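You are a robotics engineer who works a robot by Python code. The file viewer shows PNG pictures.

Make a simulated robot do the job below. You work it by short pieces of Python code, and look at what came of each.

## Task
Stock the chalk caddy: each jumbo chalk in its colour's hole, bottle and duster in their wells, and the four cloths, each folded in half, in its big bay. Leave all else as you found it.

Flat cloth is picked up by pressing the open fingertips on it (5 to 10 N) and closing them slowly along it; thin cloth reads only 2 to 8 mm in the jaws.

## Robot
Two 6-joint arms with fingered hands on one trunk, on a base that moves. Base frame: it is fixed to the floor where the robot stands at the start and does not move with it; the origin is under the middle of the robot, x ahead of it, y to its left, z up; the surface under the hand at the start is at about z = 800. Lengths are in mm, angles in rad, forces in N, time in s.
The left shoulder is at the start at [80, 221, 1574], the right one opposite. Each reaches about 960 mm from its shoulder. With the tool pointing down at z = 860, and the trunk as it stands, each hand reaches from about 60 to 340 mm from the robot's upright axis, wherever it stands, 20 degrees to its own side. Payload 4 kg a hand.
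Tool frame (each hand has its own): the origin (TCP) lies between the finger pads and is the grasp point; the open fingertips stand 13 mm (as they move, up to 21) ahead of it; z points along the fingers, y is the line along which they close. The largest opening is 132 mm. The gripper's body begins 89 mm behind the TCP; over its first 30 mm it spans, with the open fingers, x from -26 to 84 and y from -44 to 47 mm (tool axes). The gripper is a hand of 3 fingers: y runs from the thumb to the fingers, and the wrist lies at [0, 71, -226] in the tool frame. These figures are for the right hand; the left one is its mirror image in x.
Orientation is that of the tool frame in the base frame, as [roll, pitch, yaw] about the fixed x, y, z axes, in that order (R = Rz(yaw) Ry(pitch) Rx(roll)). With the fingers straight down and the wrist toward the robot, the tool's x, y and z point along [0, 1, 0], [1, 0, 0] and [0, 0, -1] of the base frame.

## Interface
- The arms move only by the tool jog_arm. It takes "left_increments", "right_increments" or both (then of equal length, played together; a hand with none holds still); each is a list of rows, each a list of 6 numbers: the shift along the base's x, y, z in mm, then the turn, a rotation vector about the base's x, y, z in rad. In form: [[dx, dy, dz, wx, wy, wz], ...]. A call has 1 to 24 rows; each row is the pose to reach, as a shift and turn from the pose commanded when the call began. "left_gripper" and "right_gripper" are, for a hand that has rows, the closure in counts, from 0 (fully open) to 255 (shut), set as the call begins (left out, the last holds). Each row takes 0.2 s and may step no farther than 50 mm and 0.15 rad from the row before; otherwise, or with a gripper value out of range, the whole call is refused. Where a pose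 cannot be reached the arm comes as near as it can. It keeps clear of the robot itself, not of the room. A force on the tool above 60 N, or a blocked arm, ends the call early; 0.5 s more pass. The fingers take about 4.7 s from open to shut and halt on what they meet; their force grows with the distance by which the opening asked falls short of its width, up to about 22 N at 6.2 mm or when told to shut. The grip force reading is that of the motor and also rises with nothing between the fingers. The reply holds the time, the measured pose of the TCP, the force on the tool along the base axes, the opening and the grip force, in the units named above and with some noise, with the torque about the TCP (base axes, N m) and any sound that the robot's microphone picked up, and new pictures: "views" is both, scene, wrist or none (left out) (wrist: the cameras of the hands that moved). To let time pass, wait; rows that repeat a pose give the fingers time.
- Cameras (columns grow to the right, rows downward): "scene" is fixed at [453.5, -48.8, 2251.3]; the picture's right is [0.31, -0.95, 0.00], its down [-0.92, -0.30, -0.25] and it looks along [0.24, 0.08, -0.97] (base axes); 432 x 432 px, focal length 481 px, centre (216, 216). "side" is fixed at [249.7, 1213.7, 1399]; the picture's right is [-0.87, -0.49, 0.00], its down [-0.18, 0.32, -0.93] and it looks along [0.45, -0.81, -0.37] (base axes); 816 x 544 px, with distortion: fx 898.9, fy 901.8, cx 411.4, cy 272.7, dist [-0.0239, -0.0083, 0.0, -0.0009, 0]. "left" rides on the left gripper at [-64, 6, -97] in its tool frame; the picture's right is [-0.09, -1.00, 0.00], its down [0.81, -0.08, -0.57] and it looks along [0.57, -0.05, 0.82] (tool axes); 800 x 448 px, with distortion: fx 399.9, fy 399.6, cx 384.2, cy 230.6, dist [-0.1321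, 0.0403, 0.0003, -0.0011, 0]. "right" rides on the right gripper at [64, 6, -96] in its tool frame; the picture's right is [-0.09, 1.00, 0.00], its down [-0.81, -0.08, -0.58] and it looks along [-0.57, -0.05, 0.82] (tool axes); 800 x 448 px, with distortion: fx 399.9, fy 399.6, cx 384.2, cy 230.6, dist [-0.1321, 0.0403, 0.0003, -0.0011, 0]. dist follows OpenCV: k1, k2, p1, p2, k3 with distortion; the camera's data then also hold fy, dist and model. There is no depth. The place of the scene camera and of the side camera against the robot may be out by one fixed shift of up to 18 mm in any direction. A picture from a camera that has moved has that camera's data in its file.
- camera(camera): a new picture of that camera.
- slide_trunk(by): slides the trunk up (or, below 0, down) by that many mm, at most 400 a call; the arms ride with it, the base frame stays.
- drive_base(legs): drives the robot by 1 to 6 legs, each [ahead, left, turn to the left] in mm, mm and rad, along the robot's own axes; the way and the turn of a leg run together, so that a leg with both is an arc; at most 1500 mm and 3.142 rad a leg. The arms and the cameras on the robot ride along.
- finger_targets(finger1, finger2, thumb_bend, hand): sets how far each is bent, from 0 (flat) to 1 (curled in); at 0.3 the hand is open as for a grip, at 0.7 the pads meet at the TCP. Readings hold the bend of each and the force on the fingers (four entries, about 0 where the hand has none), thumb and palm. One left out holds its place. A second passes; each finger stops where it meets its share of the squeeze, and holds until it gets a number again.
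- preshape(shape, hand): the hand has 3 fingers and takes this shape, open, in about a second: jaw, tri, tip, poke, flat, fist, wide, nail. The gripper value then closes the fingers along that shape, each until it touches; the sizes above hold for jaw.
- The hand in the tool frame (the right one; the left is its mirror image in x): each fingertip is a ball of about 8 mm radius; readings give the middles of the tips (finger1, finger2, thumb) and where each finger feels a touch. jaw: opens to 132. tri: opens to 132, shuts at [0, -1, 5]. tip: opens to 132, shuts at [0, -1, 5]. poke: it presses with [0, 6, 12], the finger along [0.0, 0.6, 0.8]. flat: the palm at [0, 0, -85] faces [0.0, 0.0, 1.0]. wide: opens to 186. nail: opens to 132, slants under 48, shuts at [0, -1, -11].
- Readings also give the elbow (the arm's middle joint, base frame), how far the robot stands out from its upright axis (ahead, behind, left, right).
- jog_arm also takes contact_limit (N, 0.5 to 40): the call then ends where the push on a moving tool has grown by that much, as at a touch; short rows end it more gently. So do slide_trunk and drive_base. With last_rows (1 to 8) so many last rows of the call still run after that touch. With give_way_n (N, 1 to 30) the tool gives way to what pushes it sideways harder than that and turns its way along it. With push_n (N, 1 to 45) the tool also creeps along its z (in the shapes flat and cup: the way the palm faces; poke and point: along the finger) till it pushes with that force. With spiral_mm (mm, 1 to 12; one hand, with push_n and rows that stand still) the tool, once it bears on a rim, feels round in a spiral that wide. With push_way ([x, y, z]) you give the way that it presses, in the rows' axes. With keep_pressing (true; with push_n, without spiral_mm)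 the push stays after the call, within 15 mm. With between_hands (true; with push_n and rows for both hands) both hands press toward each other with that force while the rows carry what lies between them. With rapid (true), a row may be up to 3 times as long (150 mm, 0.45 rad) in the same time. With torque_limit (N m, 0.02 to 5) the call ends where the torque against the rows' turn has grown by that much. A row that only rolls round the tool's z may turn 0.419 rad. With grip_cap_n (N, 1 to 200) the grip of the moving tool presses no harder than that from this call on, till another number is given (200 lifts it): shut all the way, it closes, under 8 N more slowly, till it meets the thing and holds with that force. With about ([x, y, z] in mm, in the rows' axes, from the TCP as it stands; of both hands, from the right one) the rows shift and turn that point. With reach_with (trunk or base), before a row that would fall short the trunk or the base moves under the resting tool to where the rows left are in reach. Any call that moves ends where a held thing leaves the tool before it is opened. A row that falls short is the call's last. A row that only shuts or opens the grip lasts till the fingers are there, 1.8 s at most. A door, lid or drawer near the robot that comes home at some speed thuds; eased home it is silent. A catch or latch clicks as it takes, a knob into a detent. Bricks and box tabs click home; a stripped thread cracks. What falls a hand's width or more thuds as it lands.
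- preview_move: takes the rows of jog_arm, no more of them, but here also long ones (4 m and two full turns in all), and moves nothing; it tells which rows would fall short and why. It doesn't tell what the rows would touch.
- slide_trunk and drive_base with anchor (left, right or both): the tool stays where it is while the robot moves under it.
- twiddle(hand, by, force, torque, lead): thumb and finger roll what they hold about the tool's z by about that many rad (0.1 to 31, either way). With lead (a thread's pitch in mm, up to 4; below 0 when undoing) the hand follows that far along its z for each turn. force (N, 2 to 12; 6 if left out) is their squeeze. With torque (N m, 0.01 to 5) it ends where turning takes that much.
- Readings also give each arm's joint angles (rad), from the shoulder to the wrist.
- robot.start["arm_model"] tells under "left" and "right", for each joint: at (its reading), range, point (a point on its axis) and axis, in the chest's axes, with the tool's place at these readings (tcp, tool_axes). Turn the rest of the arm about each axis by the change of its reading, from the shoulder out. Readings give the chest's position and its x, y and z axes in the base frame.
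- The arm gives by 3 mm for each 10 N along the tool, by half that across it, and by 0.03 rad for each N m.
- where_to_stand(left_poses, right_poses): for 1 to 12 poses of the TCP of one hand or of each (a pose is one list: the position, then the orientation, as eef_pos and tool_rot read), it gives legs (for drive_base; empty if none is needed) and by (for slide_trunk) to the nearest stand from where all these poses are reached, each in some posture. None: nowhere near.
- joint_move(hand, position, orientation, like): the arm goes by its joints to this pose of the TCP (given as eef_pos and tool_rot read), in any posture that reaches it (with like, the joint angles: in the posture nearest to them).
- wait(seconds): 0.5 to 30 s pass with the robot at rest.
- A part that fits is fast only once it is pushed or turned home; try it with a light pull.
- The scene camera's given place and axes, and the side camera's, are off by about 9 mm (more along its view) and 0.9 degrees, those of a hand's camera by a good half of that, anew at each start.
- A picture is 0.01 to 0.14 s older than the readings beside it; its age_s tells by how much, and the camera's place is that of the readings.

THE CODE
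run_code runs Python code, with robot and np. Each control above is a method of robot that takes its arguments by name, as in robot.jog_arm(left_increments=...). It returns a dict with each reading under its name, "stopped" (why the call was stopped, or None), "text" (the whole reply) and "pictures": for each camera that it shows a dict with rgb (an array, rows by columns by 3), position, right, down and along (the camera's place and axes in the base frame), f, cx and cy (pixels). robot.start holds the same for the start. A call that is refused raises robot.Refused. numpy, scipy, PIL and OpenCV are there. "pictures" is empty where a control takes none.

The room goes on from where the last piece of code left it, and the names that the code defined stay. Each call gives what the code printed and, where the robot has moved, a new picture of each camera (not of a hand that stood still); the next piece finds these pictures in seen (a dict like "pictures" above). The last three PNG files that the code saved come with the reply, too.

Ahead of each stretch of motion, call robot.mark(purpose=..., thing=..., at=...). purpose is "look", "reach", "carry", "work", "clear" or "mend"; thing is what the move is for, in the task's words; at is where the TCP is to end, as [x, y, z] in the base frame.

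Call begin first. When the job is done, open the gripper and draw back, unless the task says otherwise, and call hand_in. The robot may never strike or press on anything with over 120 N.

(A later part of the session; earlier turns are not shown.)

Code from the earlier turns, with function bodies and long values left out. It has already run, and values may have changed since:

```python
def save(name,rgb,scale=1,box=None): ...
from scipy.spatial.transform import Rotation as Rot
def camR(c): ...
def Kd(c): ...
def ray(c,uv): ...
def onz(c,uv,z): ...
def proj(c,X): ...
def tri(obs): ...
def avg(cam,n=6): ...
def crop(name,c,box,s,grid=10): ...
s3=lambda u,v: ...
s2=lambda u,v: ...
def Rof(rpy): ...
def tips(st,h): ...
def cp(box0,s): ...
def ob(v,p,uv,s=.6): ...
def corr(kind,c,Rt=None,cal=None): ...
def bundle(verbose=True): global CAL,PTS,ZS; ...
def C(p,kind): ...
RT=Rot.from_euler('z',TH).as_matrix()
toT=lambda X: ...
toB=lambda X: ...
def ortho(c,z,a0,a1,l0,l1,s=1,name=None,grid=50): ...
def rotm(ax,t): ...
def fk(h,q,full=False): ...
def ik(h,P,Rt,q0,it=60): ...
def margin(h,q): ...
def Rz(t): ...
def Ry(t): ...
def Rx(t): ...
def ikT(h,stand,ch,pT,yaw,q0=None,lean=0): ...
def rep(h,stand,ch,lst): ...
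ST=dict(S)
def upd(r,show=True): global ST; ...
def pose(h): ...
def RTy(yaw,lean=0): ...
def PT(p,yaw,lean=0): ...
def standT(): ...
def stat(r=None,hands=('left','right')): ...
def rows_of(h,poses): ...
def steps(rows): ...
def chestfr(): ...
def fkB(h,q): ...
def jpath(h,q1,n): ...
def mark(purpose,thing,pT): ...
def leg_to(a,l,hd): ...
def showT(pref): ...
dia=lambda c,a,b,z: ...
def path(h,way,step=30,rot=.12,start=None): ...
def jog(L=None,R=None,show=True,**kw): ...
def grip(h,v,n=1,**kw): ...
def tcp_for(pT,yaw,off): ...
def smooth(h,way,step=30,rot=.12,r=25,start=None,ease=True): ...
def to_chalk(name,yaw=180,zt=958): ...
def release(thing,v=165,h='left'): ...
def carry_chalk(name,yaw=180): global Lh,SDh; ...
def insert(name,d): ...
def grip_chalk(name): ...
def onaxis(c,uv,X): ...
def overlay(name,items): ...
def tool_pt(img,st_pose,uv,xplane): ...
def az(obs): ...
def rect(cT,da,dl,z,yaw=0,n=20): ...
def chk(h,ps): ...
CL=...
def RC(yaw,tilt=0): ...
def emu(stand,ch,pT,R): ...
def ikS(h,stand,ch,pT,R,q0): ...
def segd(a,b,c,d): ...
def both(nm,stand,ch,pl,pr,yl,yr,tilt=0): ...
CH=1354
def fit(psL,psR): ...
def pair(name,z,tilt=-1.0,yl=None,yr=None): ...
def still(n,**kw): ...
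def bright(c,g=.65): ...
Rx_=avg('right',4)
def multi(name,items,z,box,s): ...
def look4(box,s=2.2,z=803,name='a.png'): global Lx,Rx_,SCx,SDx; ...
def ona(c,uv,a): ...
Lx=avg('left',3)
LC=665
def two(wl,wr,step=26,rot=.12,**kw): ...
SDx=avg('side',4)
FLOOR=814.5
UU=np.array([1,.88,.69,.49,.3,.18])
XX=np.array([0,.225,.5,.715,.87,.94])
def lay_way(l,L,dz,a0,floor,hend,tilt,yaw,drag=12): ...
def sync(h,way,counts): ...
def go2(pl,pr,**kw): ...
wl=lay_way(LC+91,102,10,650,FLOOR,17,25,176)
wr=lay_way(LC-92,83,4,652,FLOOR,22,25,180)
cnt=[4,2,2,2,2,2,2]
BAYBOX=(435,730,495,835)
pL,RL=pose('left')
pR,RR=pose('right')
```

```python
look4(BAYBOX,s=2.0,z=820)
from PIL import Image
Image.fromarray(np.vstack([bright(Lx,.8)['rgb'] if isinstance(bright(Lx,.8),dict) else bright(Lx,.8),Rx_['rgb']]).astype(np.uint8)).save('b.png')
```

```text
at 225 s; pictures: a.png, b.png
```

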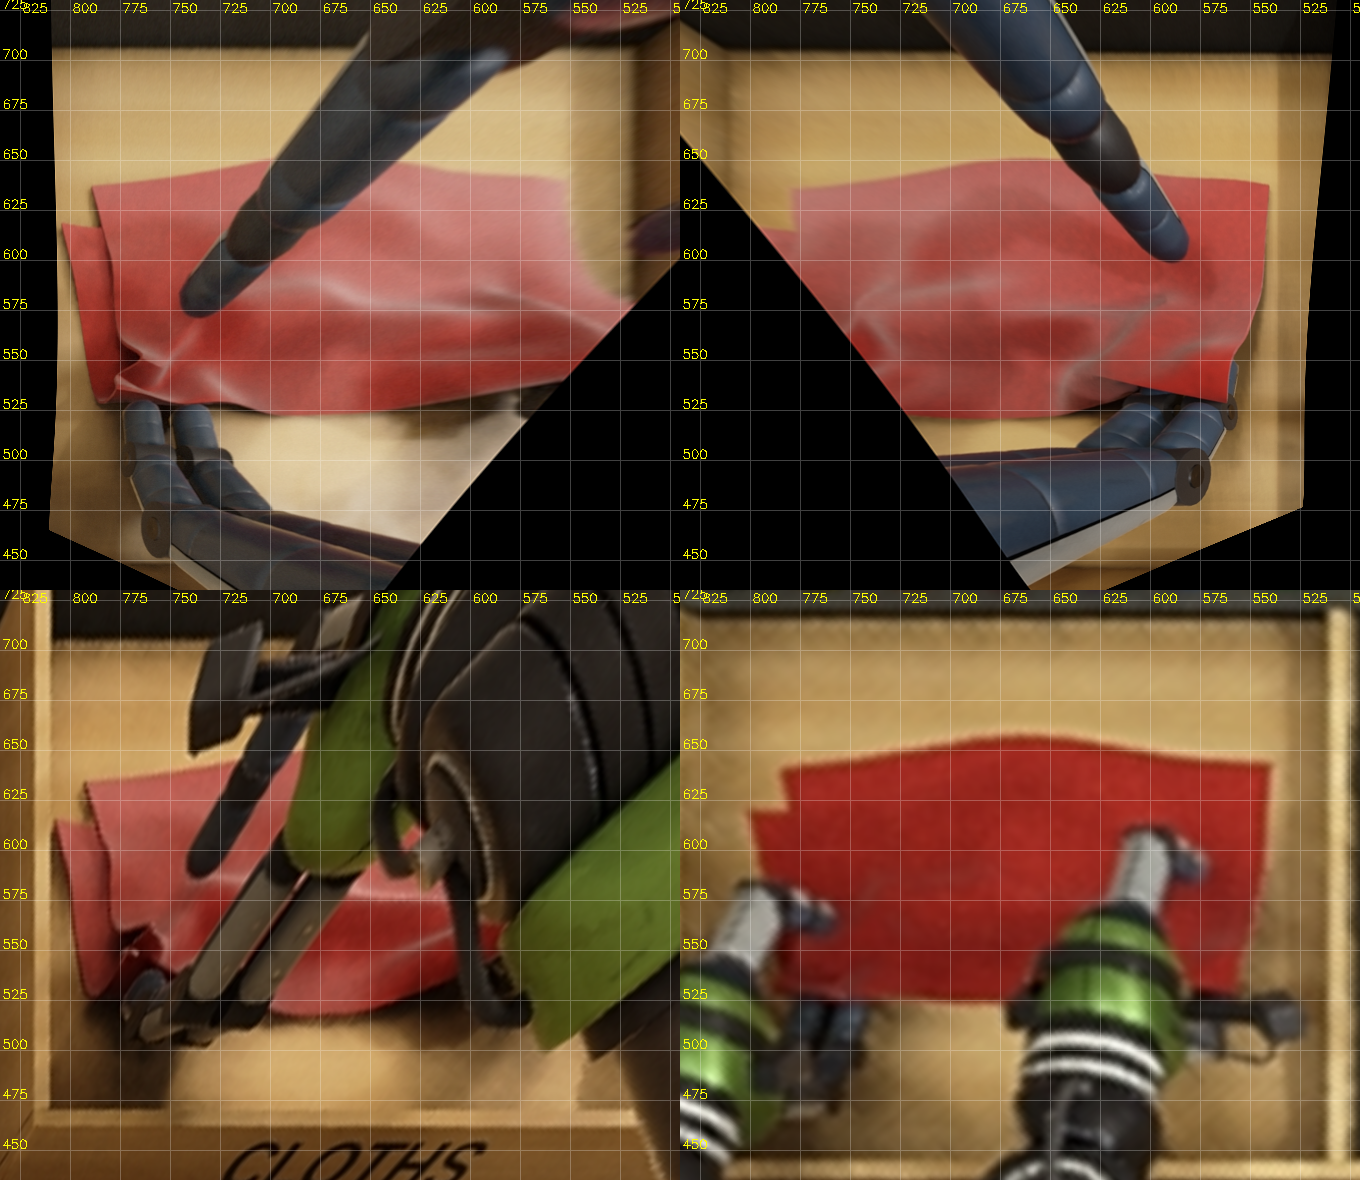

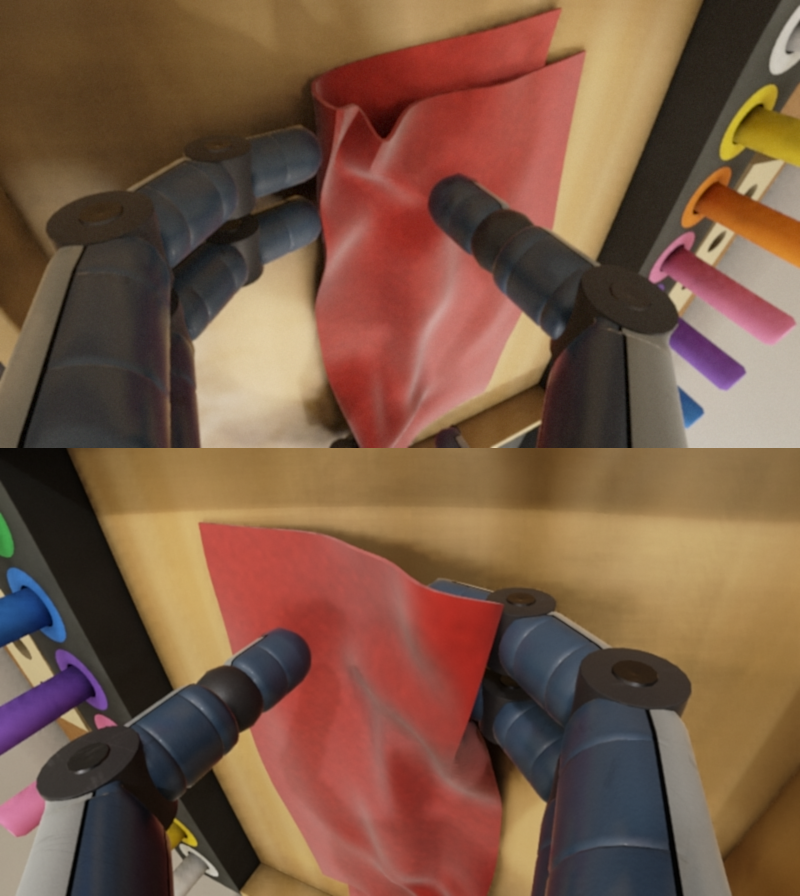

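```python
mark('clear','red cloth',[600,LC-92,985])
wl=[(toB([529,756.5,846]),RC(176,23)),(toB([526,756.5,866]),RC(176,18)),(toB([545,757,925]),RC(176,8)),(toB([590,757,985]),RC(176,0))]
wr=[(toB([533,573.2,844]),RC(180,23)),(toB([517,573.2,862]),RC(180,18)),(toB([540,573,925]),RC(180,8)),(toB([590,573,985]),RC(180,0))]
cnt=[3,2,3,3]
r=go2(sync('left',wl,cnt),sync('right',wr,cnt),views='none')
look4(BAYBOX,s=2.0,z=818)
```

```text
t 227.6 stopped: None stand [ 70.5 296.6  10.1] chest 1354.3
  left T [589.9 756.6 984.9] yaw 175.9 z [0.004, -0.0, -1.0] F [-0.1  0.5  0.4] open 32.2 grip 0.1 q [ 0.35  0.39  1.87  0.37 -1.64  2.69]
  right T [590.8 572.8 984.8] yaw 179.8 z [0.0, 0.003, -1.0] F [-0.1 -0.  -0.4] open 32.8 grip 0.0 q [-0.79  0.67  1.4  -0.56 -1.61 -2.32]
at 228 s; pictures: scene, right, left, side, a.png
```

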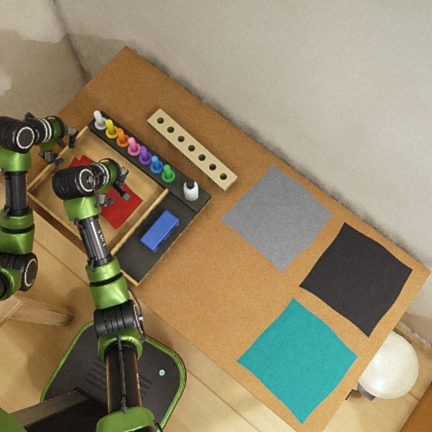

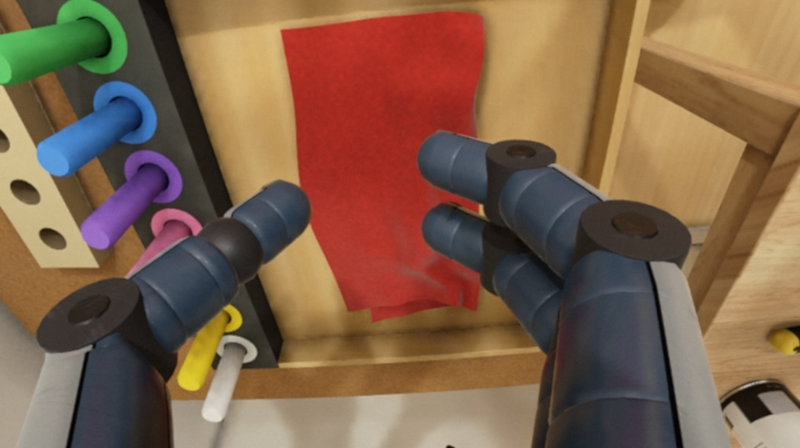

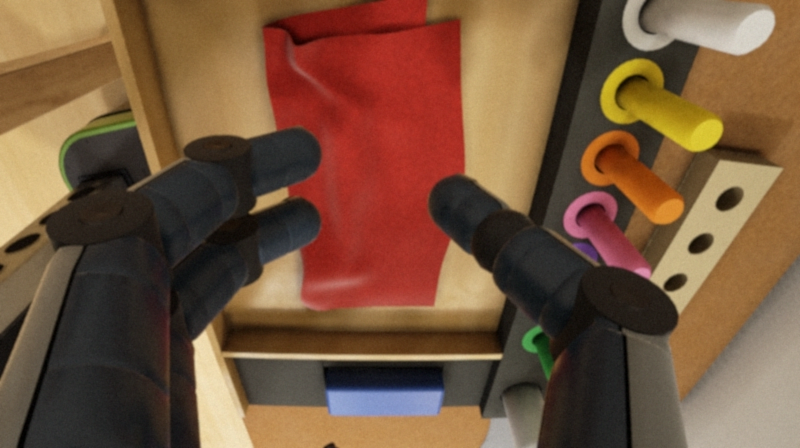

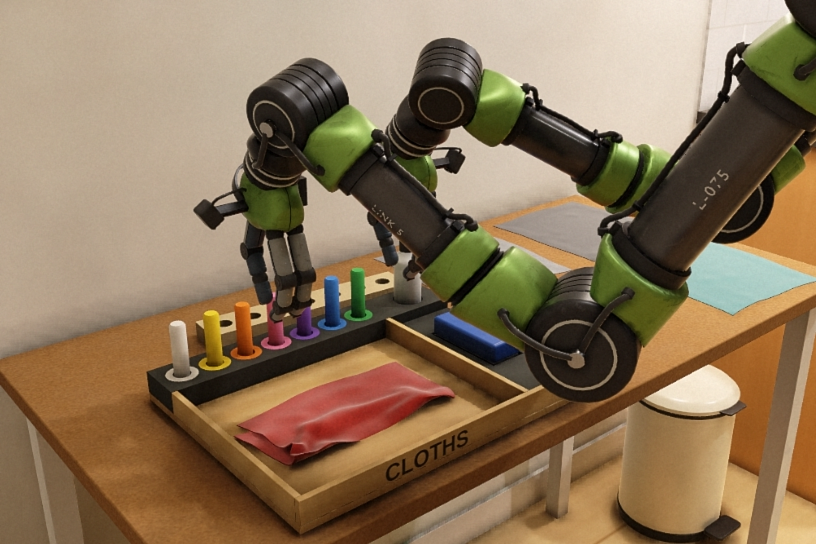

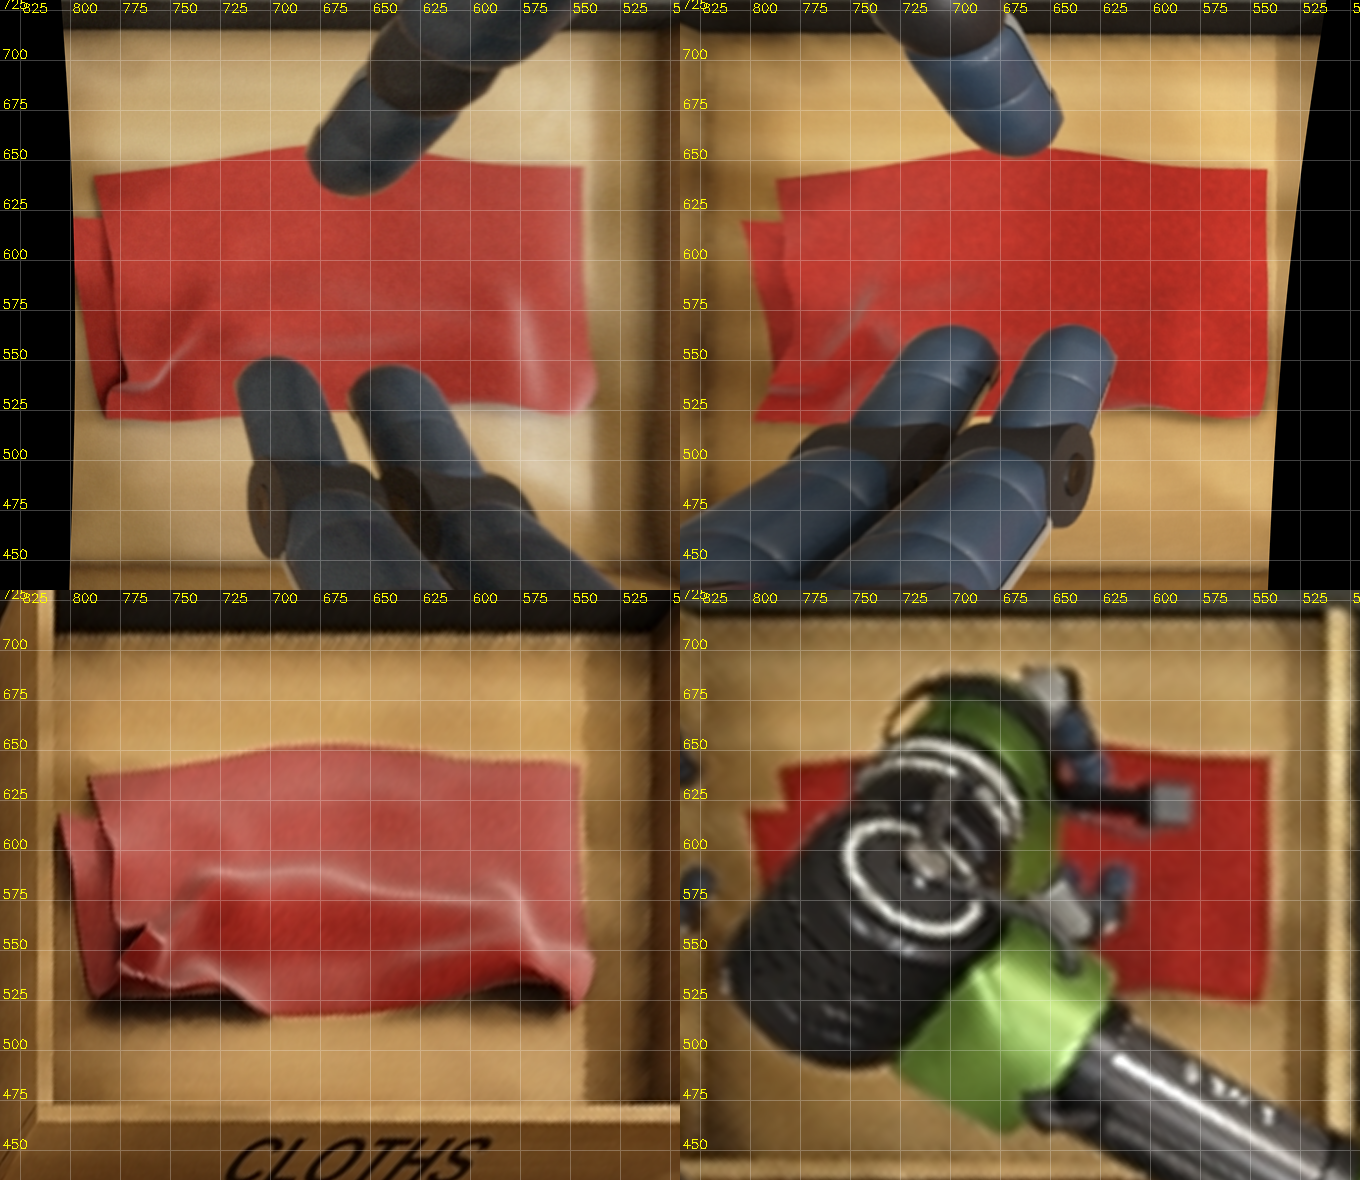

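```python
print(ST['left_elbow'] if 'left_elbow' in ST else [k for k in ST])
for h in('left','right'):
    for k in ST:
        if 'elbow' in k and h in k: print(k,toT(ST[k]).round())
for st in [(190,10,0),(190,-10,0),(185,-30,0),(180,0,5),(170,-20,8)]:
    print(st)
    both('pick',st,CH,(873,279,815),(861.5,91,815),174,180,-1)
    both('lift',st,CH,(850,285,950),(840,98,950),172,178,0)
SCx=avg('scene',8);SDx=avg('side',4)
ortho(C(SCx,'scene'),803,400,1040,-300,480,1.7,'a.png',50)
```

```text
[467.0, 481.0, 1023.0]
left_elbow [ 266.  615. 1023.]
right_elbow [ 337.  307. 1083.]
(190, 10, 0)
pick      L [ 0.1   0.44  1.26  0.15 -1.04  2.9 ] 0.000 R [-0.52  0.67  0.88 -0.39 -0.98 -2.49] 0.000 m 0.10 0.51 forearms 193 elb [ 459.  251. 1032.] [ 493.  -80. 1086.]
lift      L [ 0.13  0.46  1.64  0.17 -1.42  2.91] 0.000 R [-0.56  0.65  1.31 -0.37 -1.37 -2.59] 0.000 m 0.09 0.42 forearms 192 elb [ 463.  255. 1035.] [ 483.  -75. 1080.]
(190, -10, 0)
pick      L [ 0.14  0.45  1.25  0.18 -1.05  2.86] 0.000 R [-0.55  0.72  0.8  -0.41 -0.96 -2.45] 0.000 m 0.14 0.56 forearms 191 elb [ 460.  238. 1034.] [ 500.  -87. 1098.]
lift      L [ 0.16  0.46  1.63  0.2  -1.43  2.88] 0.000 R [-0.59  0.68  1.25 -0.39 -1.36 -2.55] 0.000 m 0.13 0.45 forearms 191 elb [ 464.  243. 1037.] [ 487.  -84. 1088.]
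(185, -30, 0)
pick      L [ 0.17  0.47  1.21  0.2  -1.04  2.82] 0.000 R [-0.57  0.8   0.65 -0.45 -0.9  -2.39] 0.000 m 0.18 0.61 forearms 190 elb [ 462.  226. 1039.] [ 508.  -91. 1121.]
lift      L [ 0.2   0.48  1.6   0.22 -1.42  2.84] 0.000 R [-0.61  0.73  1.17 -0.41 -1.33 -2.52] 0.000 m 0.16 0.49 forearms 189 elb [ 464.  232. 1041.] [ 488.  -92. 1101.]
(180, 0, 5)
pick      L [ 0.02  0.54  1.11  0.16 -0.99  2.89] 0.000 R [-0.45  0.64  0.93 -0.39 -1.   -2.49] 0.000 m 0.11 0.51 forearms 193 elb [ 459.  250. 1052.] [ 494.  -84. 1078.]
lift      L [ 0.04  0.53  1.52  0.17 -1.37  2.9 ] 0.000 R [-0.48  0.63  1.34 -0.38 -1.39 -2.58] 0.000 m 0.10 0.42 forearms 192 elb [ 456.  254. 1051.] [ 487.  -78. 1075.]
(170, -20, 8)
pick      L [-0.01  0.62  0.97  0.18 -0.93  2.85] 0.000 R [-0.42  0.67  0.88 -0.41 -0.99 -2.46] 0.000 m 0.15 0.54 forearms 192 elb [ 461.  241. 1073.] [ 499.  -90. 1085.]
lift      L [ 0.01  0.59  1.41  0.19 -1.33  2.87] 0.000 R [-0.45  0.65  1.31 -0.39 -1.38 -2.56] 0.000 m 0.13 0.45 forearms 191 elb [ 452.  245. 1066.] [ 489.  -85. 1080.]
at 228 s; pictures: a.png
```

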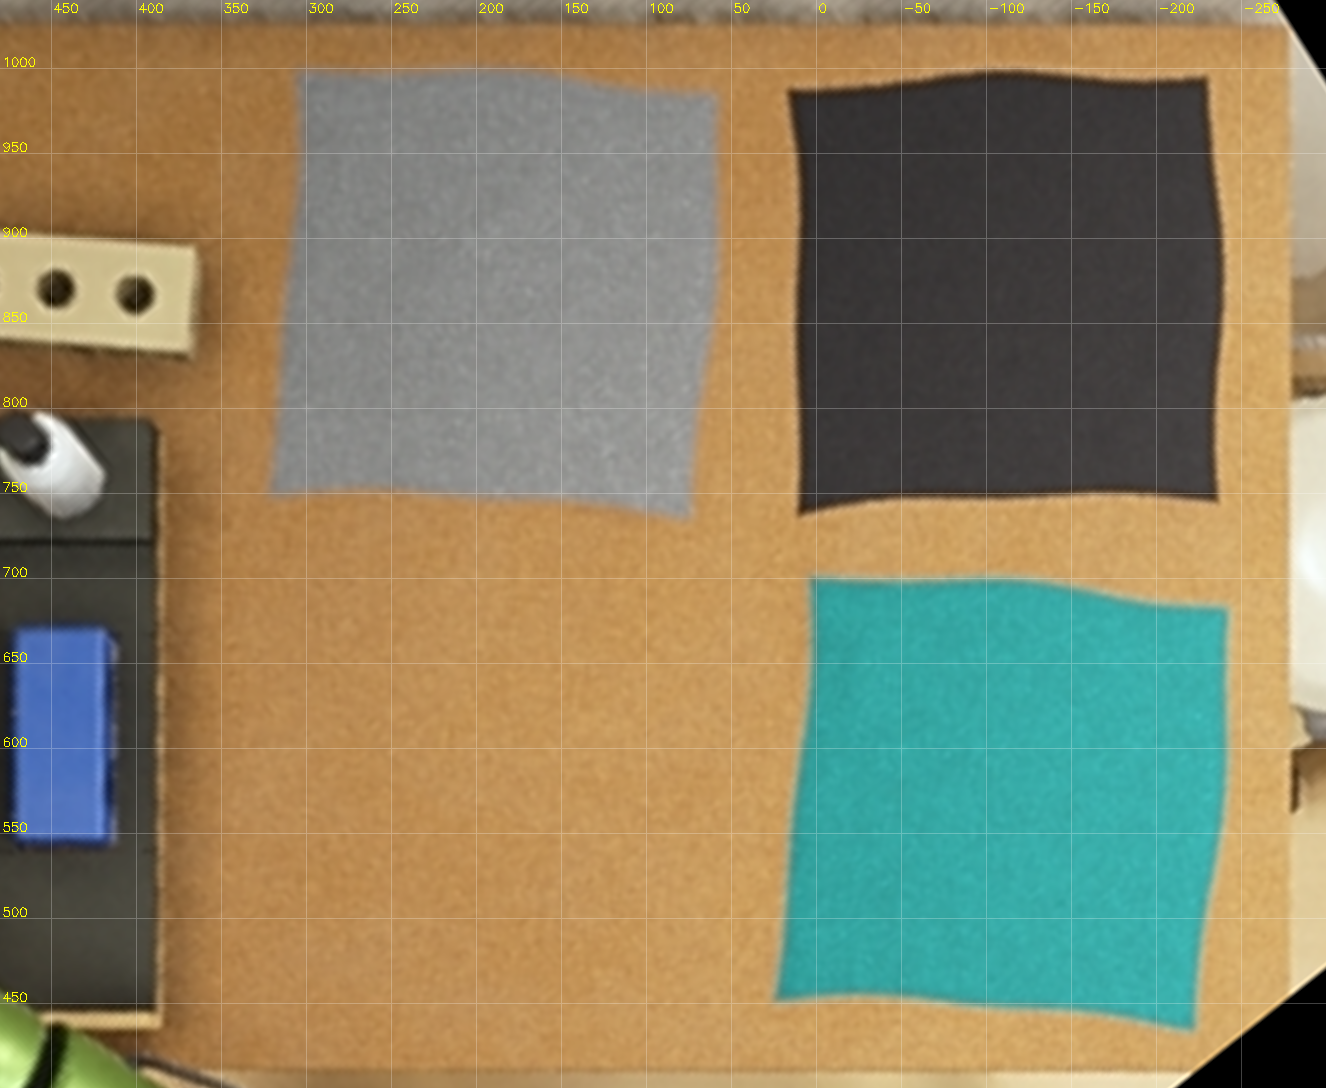

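```python
mark('reach','grey cloth',[861.5,91,815])
upd(robot.drive_base(legs=[leg_to(185,10,0)]))
look4((720,1030,30,350),s=2.0,z=803)
```

```text
t 230.5 stopped: None stand [183.8   3.6  -0.5] chest 1354.3
  left T [778.2 365.9 984.7] yaw 165.3 z [0.006, -0.002, -1.0] F [0.1 0.4 0.3] open 32.2 grip 0.1 q [ 0.35  0.39  1.87  0.37 -1.64  2.69]
  right T [745.  185.2 984.7] yaw 169.2 z [0.002, -0.0, -1.0] F [ 0.3 -0.3 -0.6] open 32.8 grip 0.2 q [-0.8   0.67  1.4  -0.56 -1.61 -2.32]
at 230 s; pictures: scene, right, left, side, a.png
```

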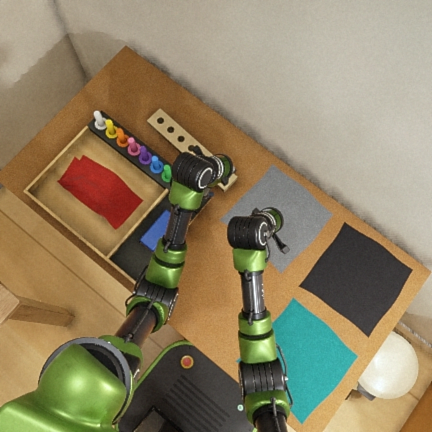

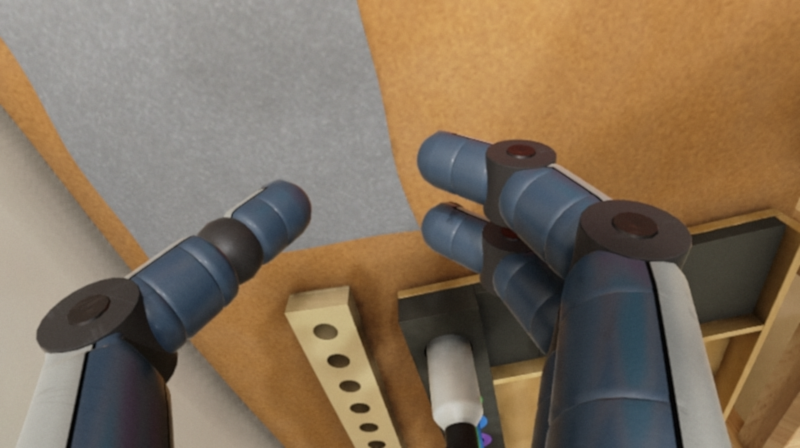

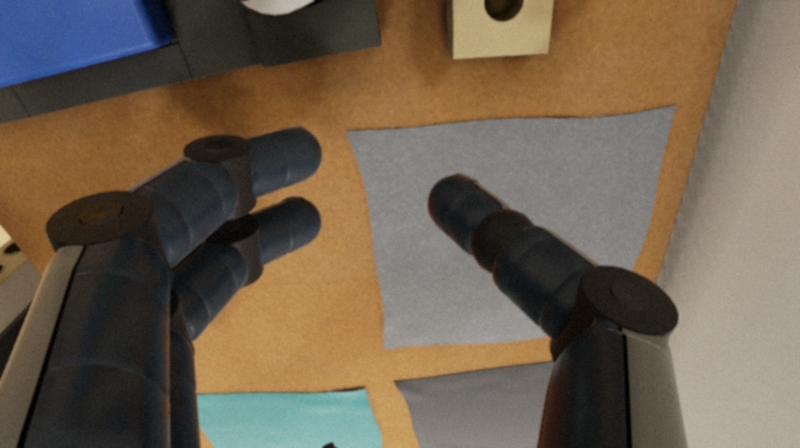

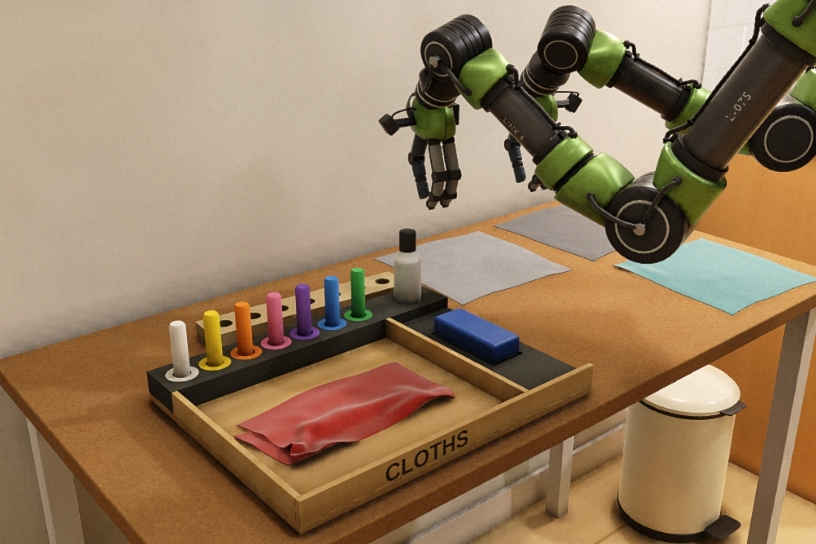

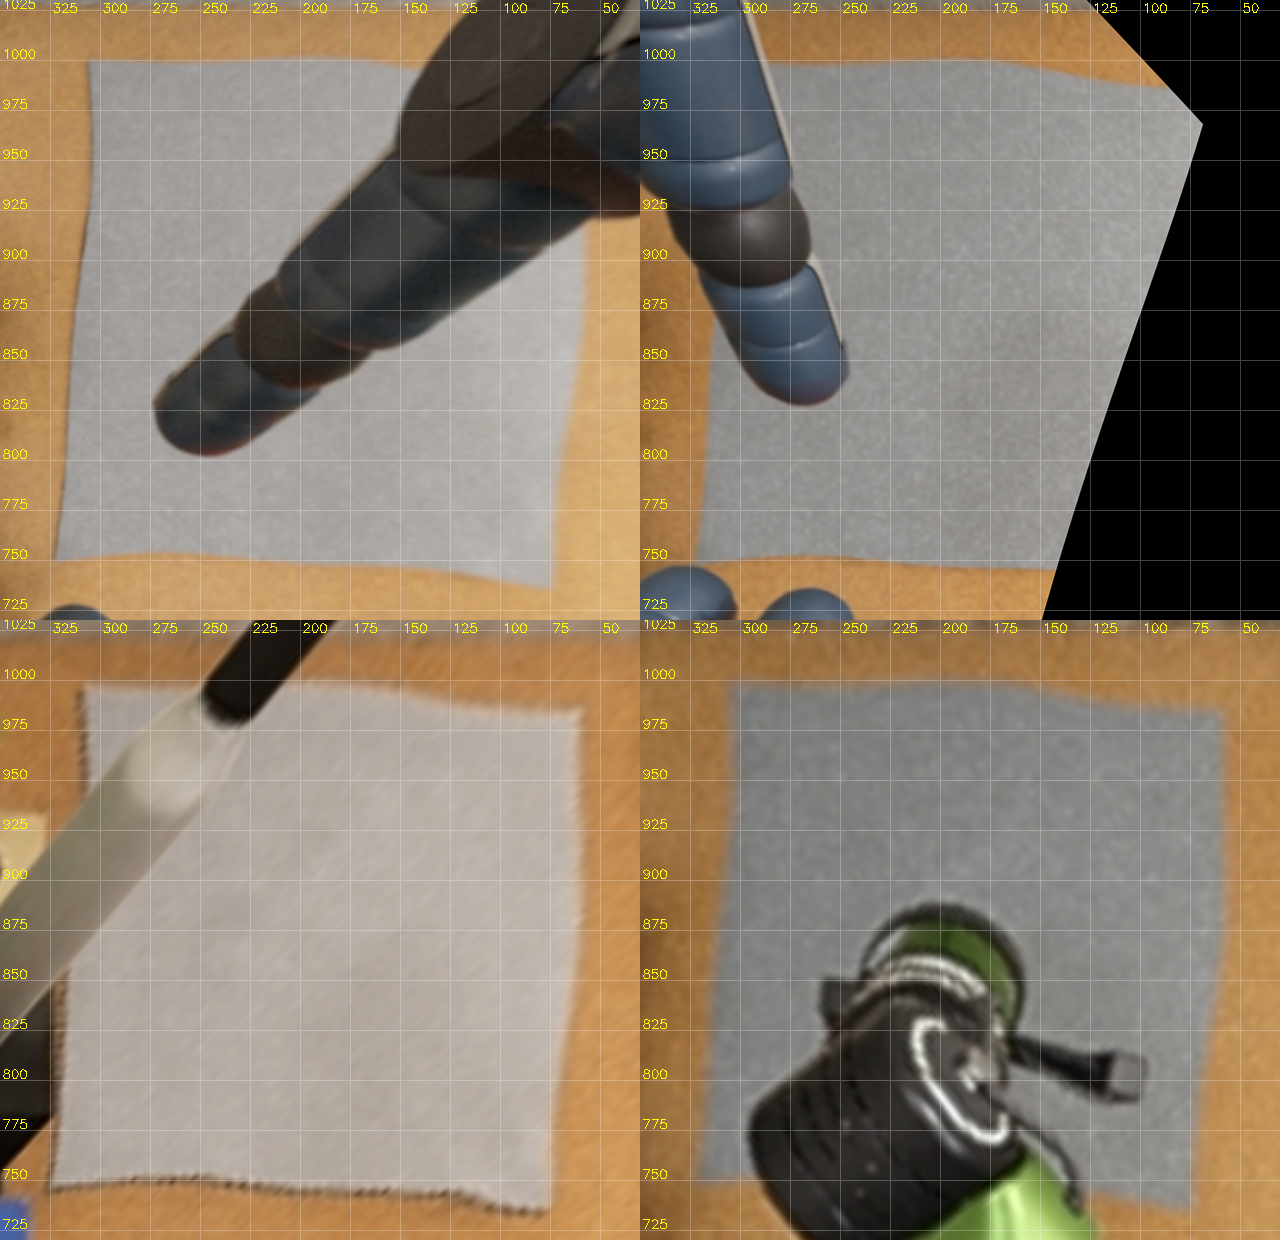

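```python
CL['grey']=((875,279),(862,91))
(pl,Rl),(pr,Rr)=pair('grey',818.5,-1.0,175,177)
up=np.array([0,0,1.])
mark('reach','grey cloth',[862,91,815])
wl=[(toB([862,290,940]),RC(172,-1),45),(pl+up*35,Rl,20),(pl,Rl)]
wr=[(toB([848,102,940]),RC(175,-1),45),(pr+up*35,Rr,20),(pr,Rr)]
r=two(wl,wr,step=28,left_gripper=172,right_gripper=172)
r=still(4,push_n=5)
look4((720,1030,30,350),s=2.0,z=803)
```

```text
t 233.2 stopped: None stand [183.7   3.7  -0.5] chest 1354.3
  left T [874.4 278.7 818.6] yaw 174.9 z [-0.019, 0.005, -1.0] F [-0.4  0.1  0.6] open 43.5 grip 0.0 q [ 0.11  0.45  1.27  0.14 -1.05  2.92]
  right T [861.1  90.  818. ] yaw 177.0 z [-0.018, 0.001, -1.0] F [ 0.4  0.1 -0.1] open 44.1 grip 0.2 q [-0.54  0.7   0.85 -0.43 -0.99 -2.43]
t 234.6 stopped: None stand [183.7   3.7  -0.5] chest 1354.4
  left T [874.5 278.3 815.2] yaw 174.9 z [-0.013, 0.006, -1.0] F [-0.9  0.1  5.1] open 43.8 grip 0.0 q [ 0.11  0.45  1.25  0.14 -1.03  2.92]
  right T [862.2  90.4 815.4] yaw 177.0 z [-0.008, 0.002, -1.0] F [-0.1 -0.1  7.1] open 42.6 grip 0.1 q [-0.54  0.7   0.83 -0.44 -0.97 -2.42]
   left [[-11.8, 30.1, 5.4], [11.5, 30.2, 5.8], [-0.6, -30.4, 3.7]] [0.0, 0.0, 0.0, 0.0, 0.0, 0.0]
   right [[12.0, 30.2, 4.7], [-11.8, 30.0, 5.4], [0.5, -29.8, 4.2]] [0.0, 0.0, 0.0, 0.0, 0.0, 0.0]
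at 235 s; pictures: scene, right, left, side, a.png
```

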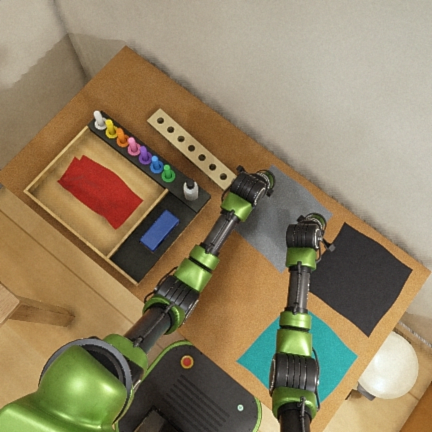

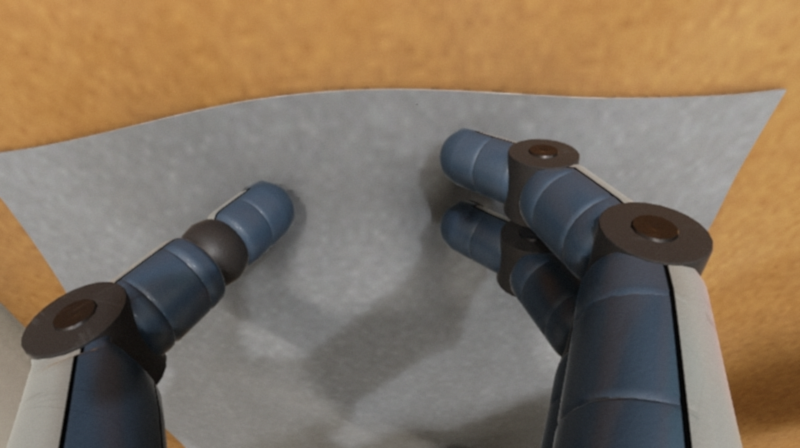

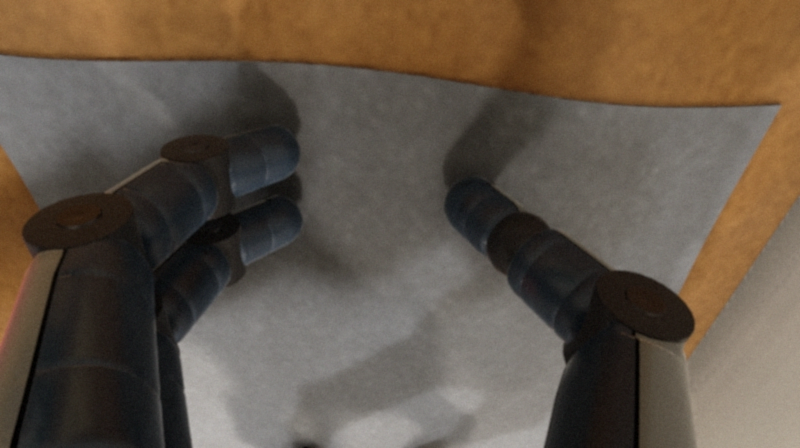

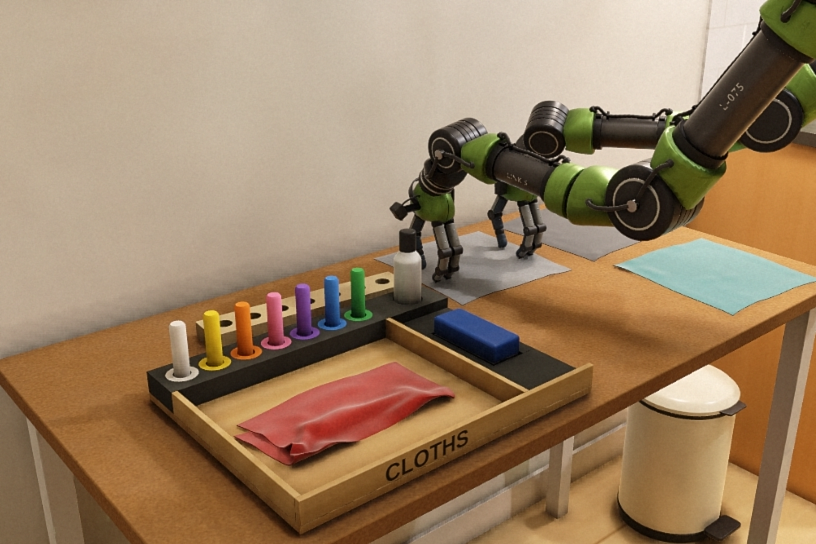

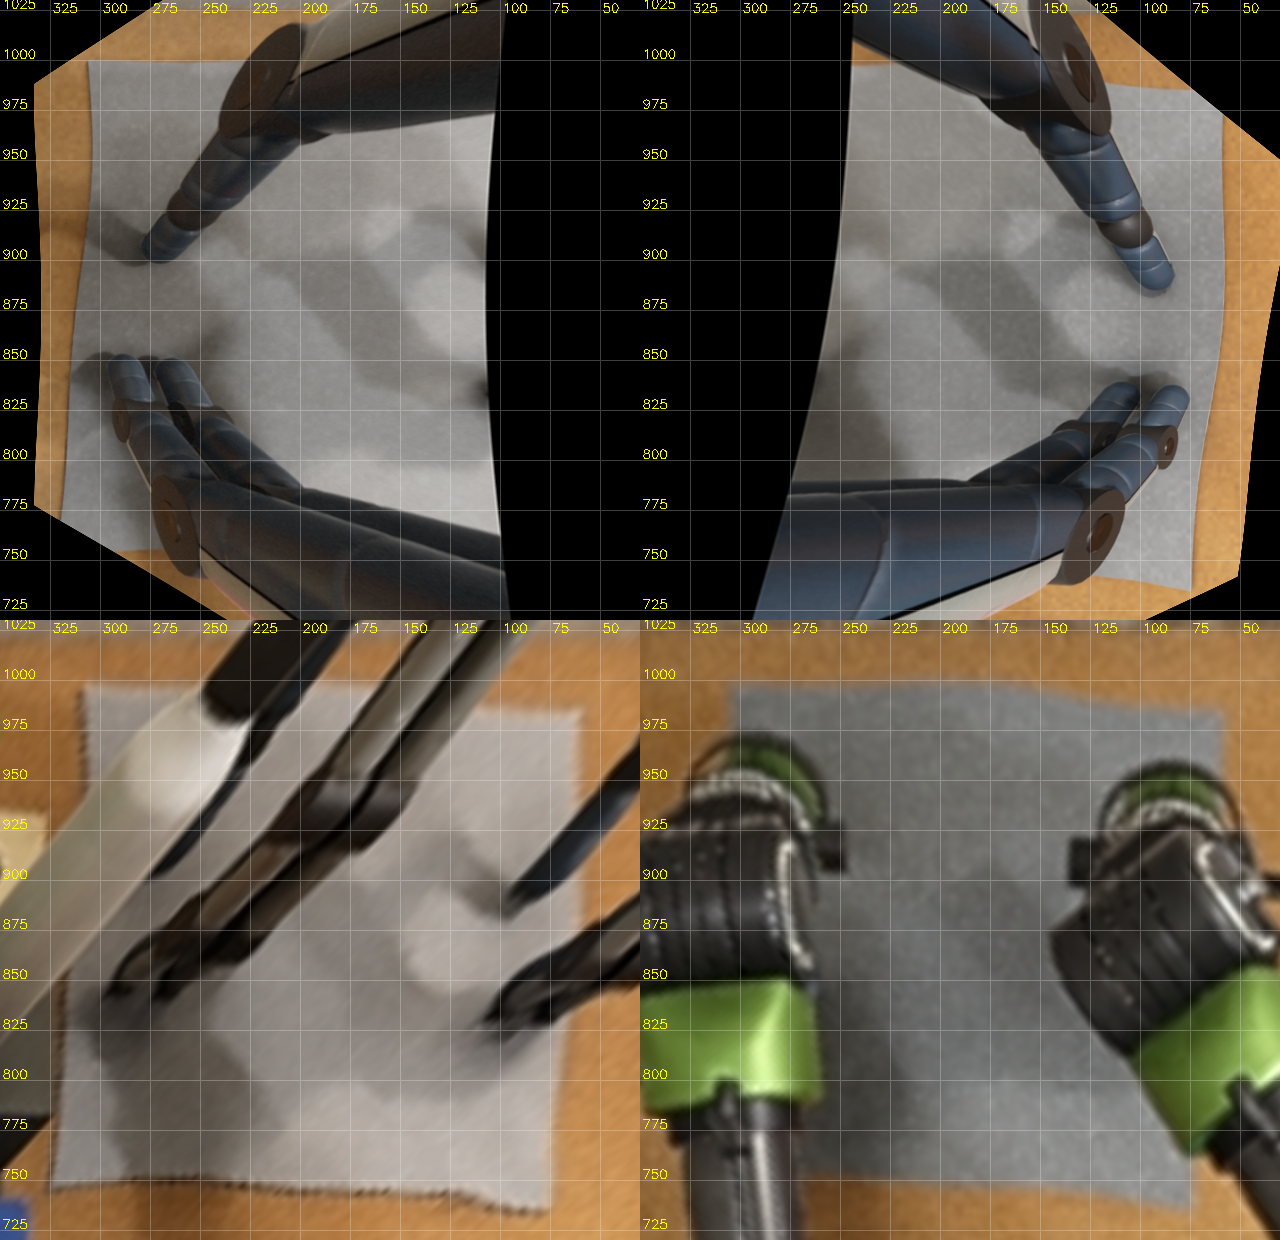

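```python
print(r['text'][:2500])
for h in('left','right'): print(h,toT(ST[h+'_force']).round(2),toT(ST[h+'_torque']).round(3) if h+'_torque' in ST else None)
```

```text
time_s: 234.6
left_eef_pos: [916.4, -49.9, 815.2]
left_tool_rot: [3.128, 0.005, -2.023]
left_force: [-0.8, 0.4, 5.1]
left_mean force: [-0.24, 0.34, 2.92]
left_ft_torque: [-0.06, -0.14, 0.02]
left_opening: 43.8
left_grip_force: 0.0
left_shape: jaw
left_bend: [0.57, 0.57, 0.57]
left_finger forces: [0.0, 0.0, 0.0, 0.0, 0.0, 0.0]
left_fingertips: [[-11.8, 30.1, 5.4], [11.5, 30.2, 5.8], [-0.6, -30.4, 3.7]]
left_joint angles: [0.112, 0.454, 0.0, 1.255, 0.14, -1.035, 2.915]
left_elbow: [520.0, 66.0, 1034.0]
right_eef_pos: [838.2, -221.2, 815.4]
right_tool_rot: [3.133, 0.002, -1.986]
right_force: [-0.1, -0.1, 7.1]
right_mean force: [0.13, -0.34, 3.43]
right_ft_torque: [-0.02, -0.1, 0.02]
right_opening: 42.6
right_grip_force: 0.1
right_shape: jaw
right_bend: [0.57, 0.57, 0.57]
right_finger forces: [0.0, 0.0, 0.0, 0.0, 0.0, 0.0]
right_fingertips: [[12.0, 30.2, 4.7], [-11.8, 30.0, 5.4], [0.5, -29.8, 4.2]]
right_joint angles: [-0.536, 0.705, 0.0, 0.827, -0.436, -0.974, -2.416]
right_elbow: [437.0, -250.0, 1094.0]
left joints allow a turn about the tool's z of: [1.745, 0.0]
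right joints allow a turn about the tool's z of: [0.524, -0.349]
trunk travel left (down, up): [-607.0, 233.0]
robot x, y, heading: [173.1, -61.7, -0.371]
stands out: [760.0, 290.0, 370.0, 320.0]
chest position: [176.9, -60.5, 1354.4]
chest axes: [[0.9326, -0.3609, -0.002], [0.3609, 0.9326, -0.0007], [0.0021, -0.0001, 1.0]]
left [-0.89  0.09  5.1 ] None
right [-0.06 -0.13  7.1 ] None
at 235 s; pictures: none, as the robot has not moved
```

```python
def tq():
    for h in('left','right'):
        F=toT(ST[h+'_force']);M=toT(ST[h+'_ft_torque']);print('  ',h,'F',F.round(1),'M',M.round(3),'centre of press (a,l) mm',(np.array([-M[1],M[0]])/max(F[2],.5)*1000).round(0))
def tiltrow(deg): return [0,0,0]+list(RT@np.array([0,-np.radians(deg),0]))
mark('work','grey cloth',[862,91,815])
r=upd(robot.jog_arm(left_increments=[tiltrow(.9)]*3,right_increments=[tiltrow(.4)]*3,push_n=6));tq()
print(ST['left_fingertips'],ST['right_fingertips'])
```

```text
t 235.8 stopped: None stand [183.7   3.7  -0.5] chest 1354.4
  left T [874.4 278.3 815.2] yaw 174.9 z [0.001, 0.002, -1.0] F [-2.   1.8  5.3] open 42.9 grip 0.1 q [ 0.12  0.45  1.26  0.15 -1.02  2.91]
  right T [861.8  90.5 815.5] yaw 177.0 z [-0.006, 0.0, -1.0] F [-0.8 -0.2  7. ] open 42.3 grip 0.0 q [-0.54  0.7   0.83 -0.44 -0.97 -2.41]
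   left F [-2.   1.8  5.3] M [-0.16  0.04  0.01] centre of press (a,l) mm [ -7. -31.]
   right F [-0.8 -0.2  7. ] M [ 0.01 -0.02  0.02] centre of press (a,l) mm [3. 1.]
[[-12.0, 29.0, 5.3], [11.8, 29.0, 5.2], [-0.6, -30.4, 3.7]] [[12.0, 30.2, 4.7], [-11.8, 30.0, 5.4], [0.5, -29.8, 4.2]]
at 236 s; pictures: scene, side
```

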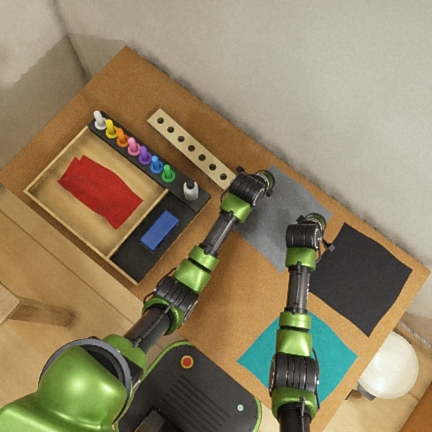

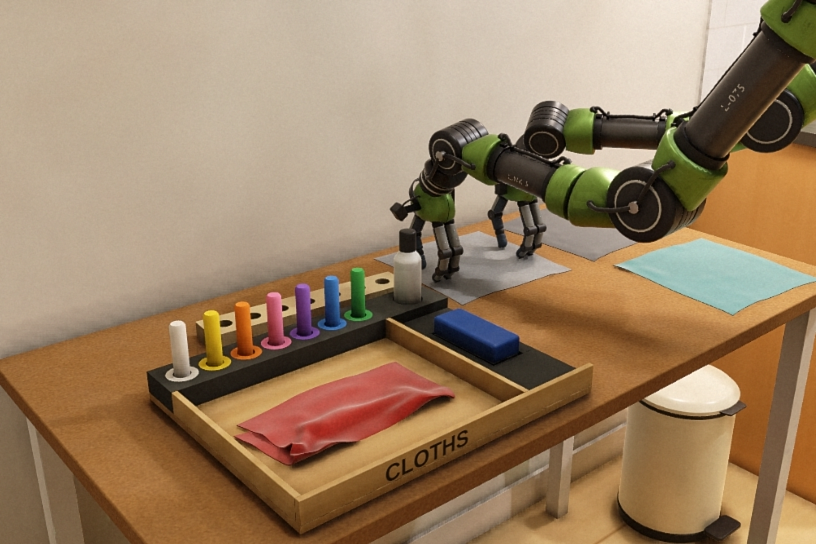

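```python
for h in('left','right'):
    r=upd(robot.finger_targets(finger1=.68,finger2=.68,thumb_bend=.68,hand=h),False);stat(r,[h]);print(ST[h+'_fingertips'],ST[h+'_finger forces'])
look4((720,1030,30,350),s=2.0,z=803)
```

```text
t 237.0 stopped: None stand [183.6   3.7  -0.5] chest 1354.4
  left T [872.4 278.6 816.7] yaw 175.2 z [-0.01, 0.006, -1.0] F [-6.7 -0.1 10.6] open 24.9 grip 0.0 q [ 0.11  0.45  1.26  0.13 -1.04  2.92]
[[-12.3, 25.6, 6.9], [12.1, 11.2, 5.0], [-0.3, -11.7, 3.5]] [0.0, 0.0, 0.1, 0.0, 0.1, 0.0]
t 238.4 stopped: None stand [183.6   3.7  -0.5] chest 1354.4
  right T [860.3  90.6 817. ] yaw 176.9 z [-0.014, 0.001, -1.0] F [-3.7  0.3  8.9] open 20.9 grip 0.0 q [-0.54  0.71  0.81 -0.43 -0.98 -2.42]
[[11.4, 20.1, 6.8], [-12.5, 11.7, 4.7], [0.0, -14.1, 4.1]] [0.1, 0.0, 0.0, 0.1, 0.0, 0.1]
at 238 s; pictures: scene, right, left, side, a.png
```

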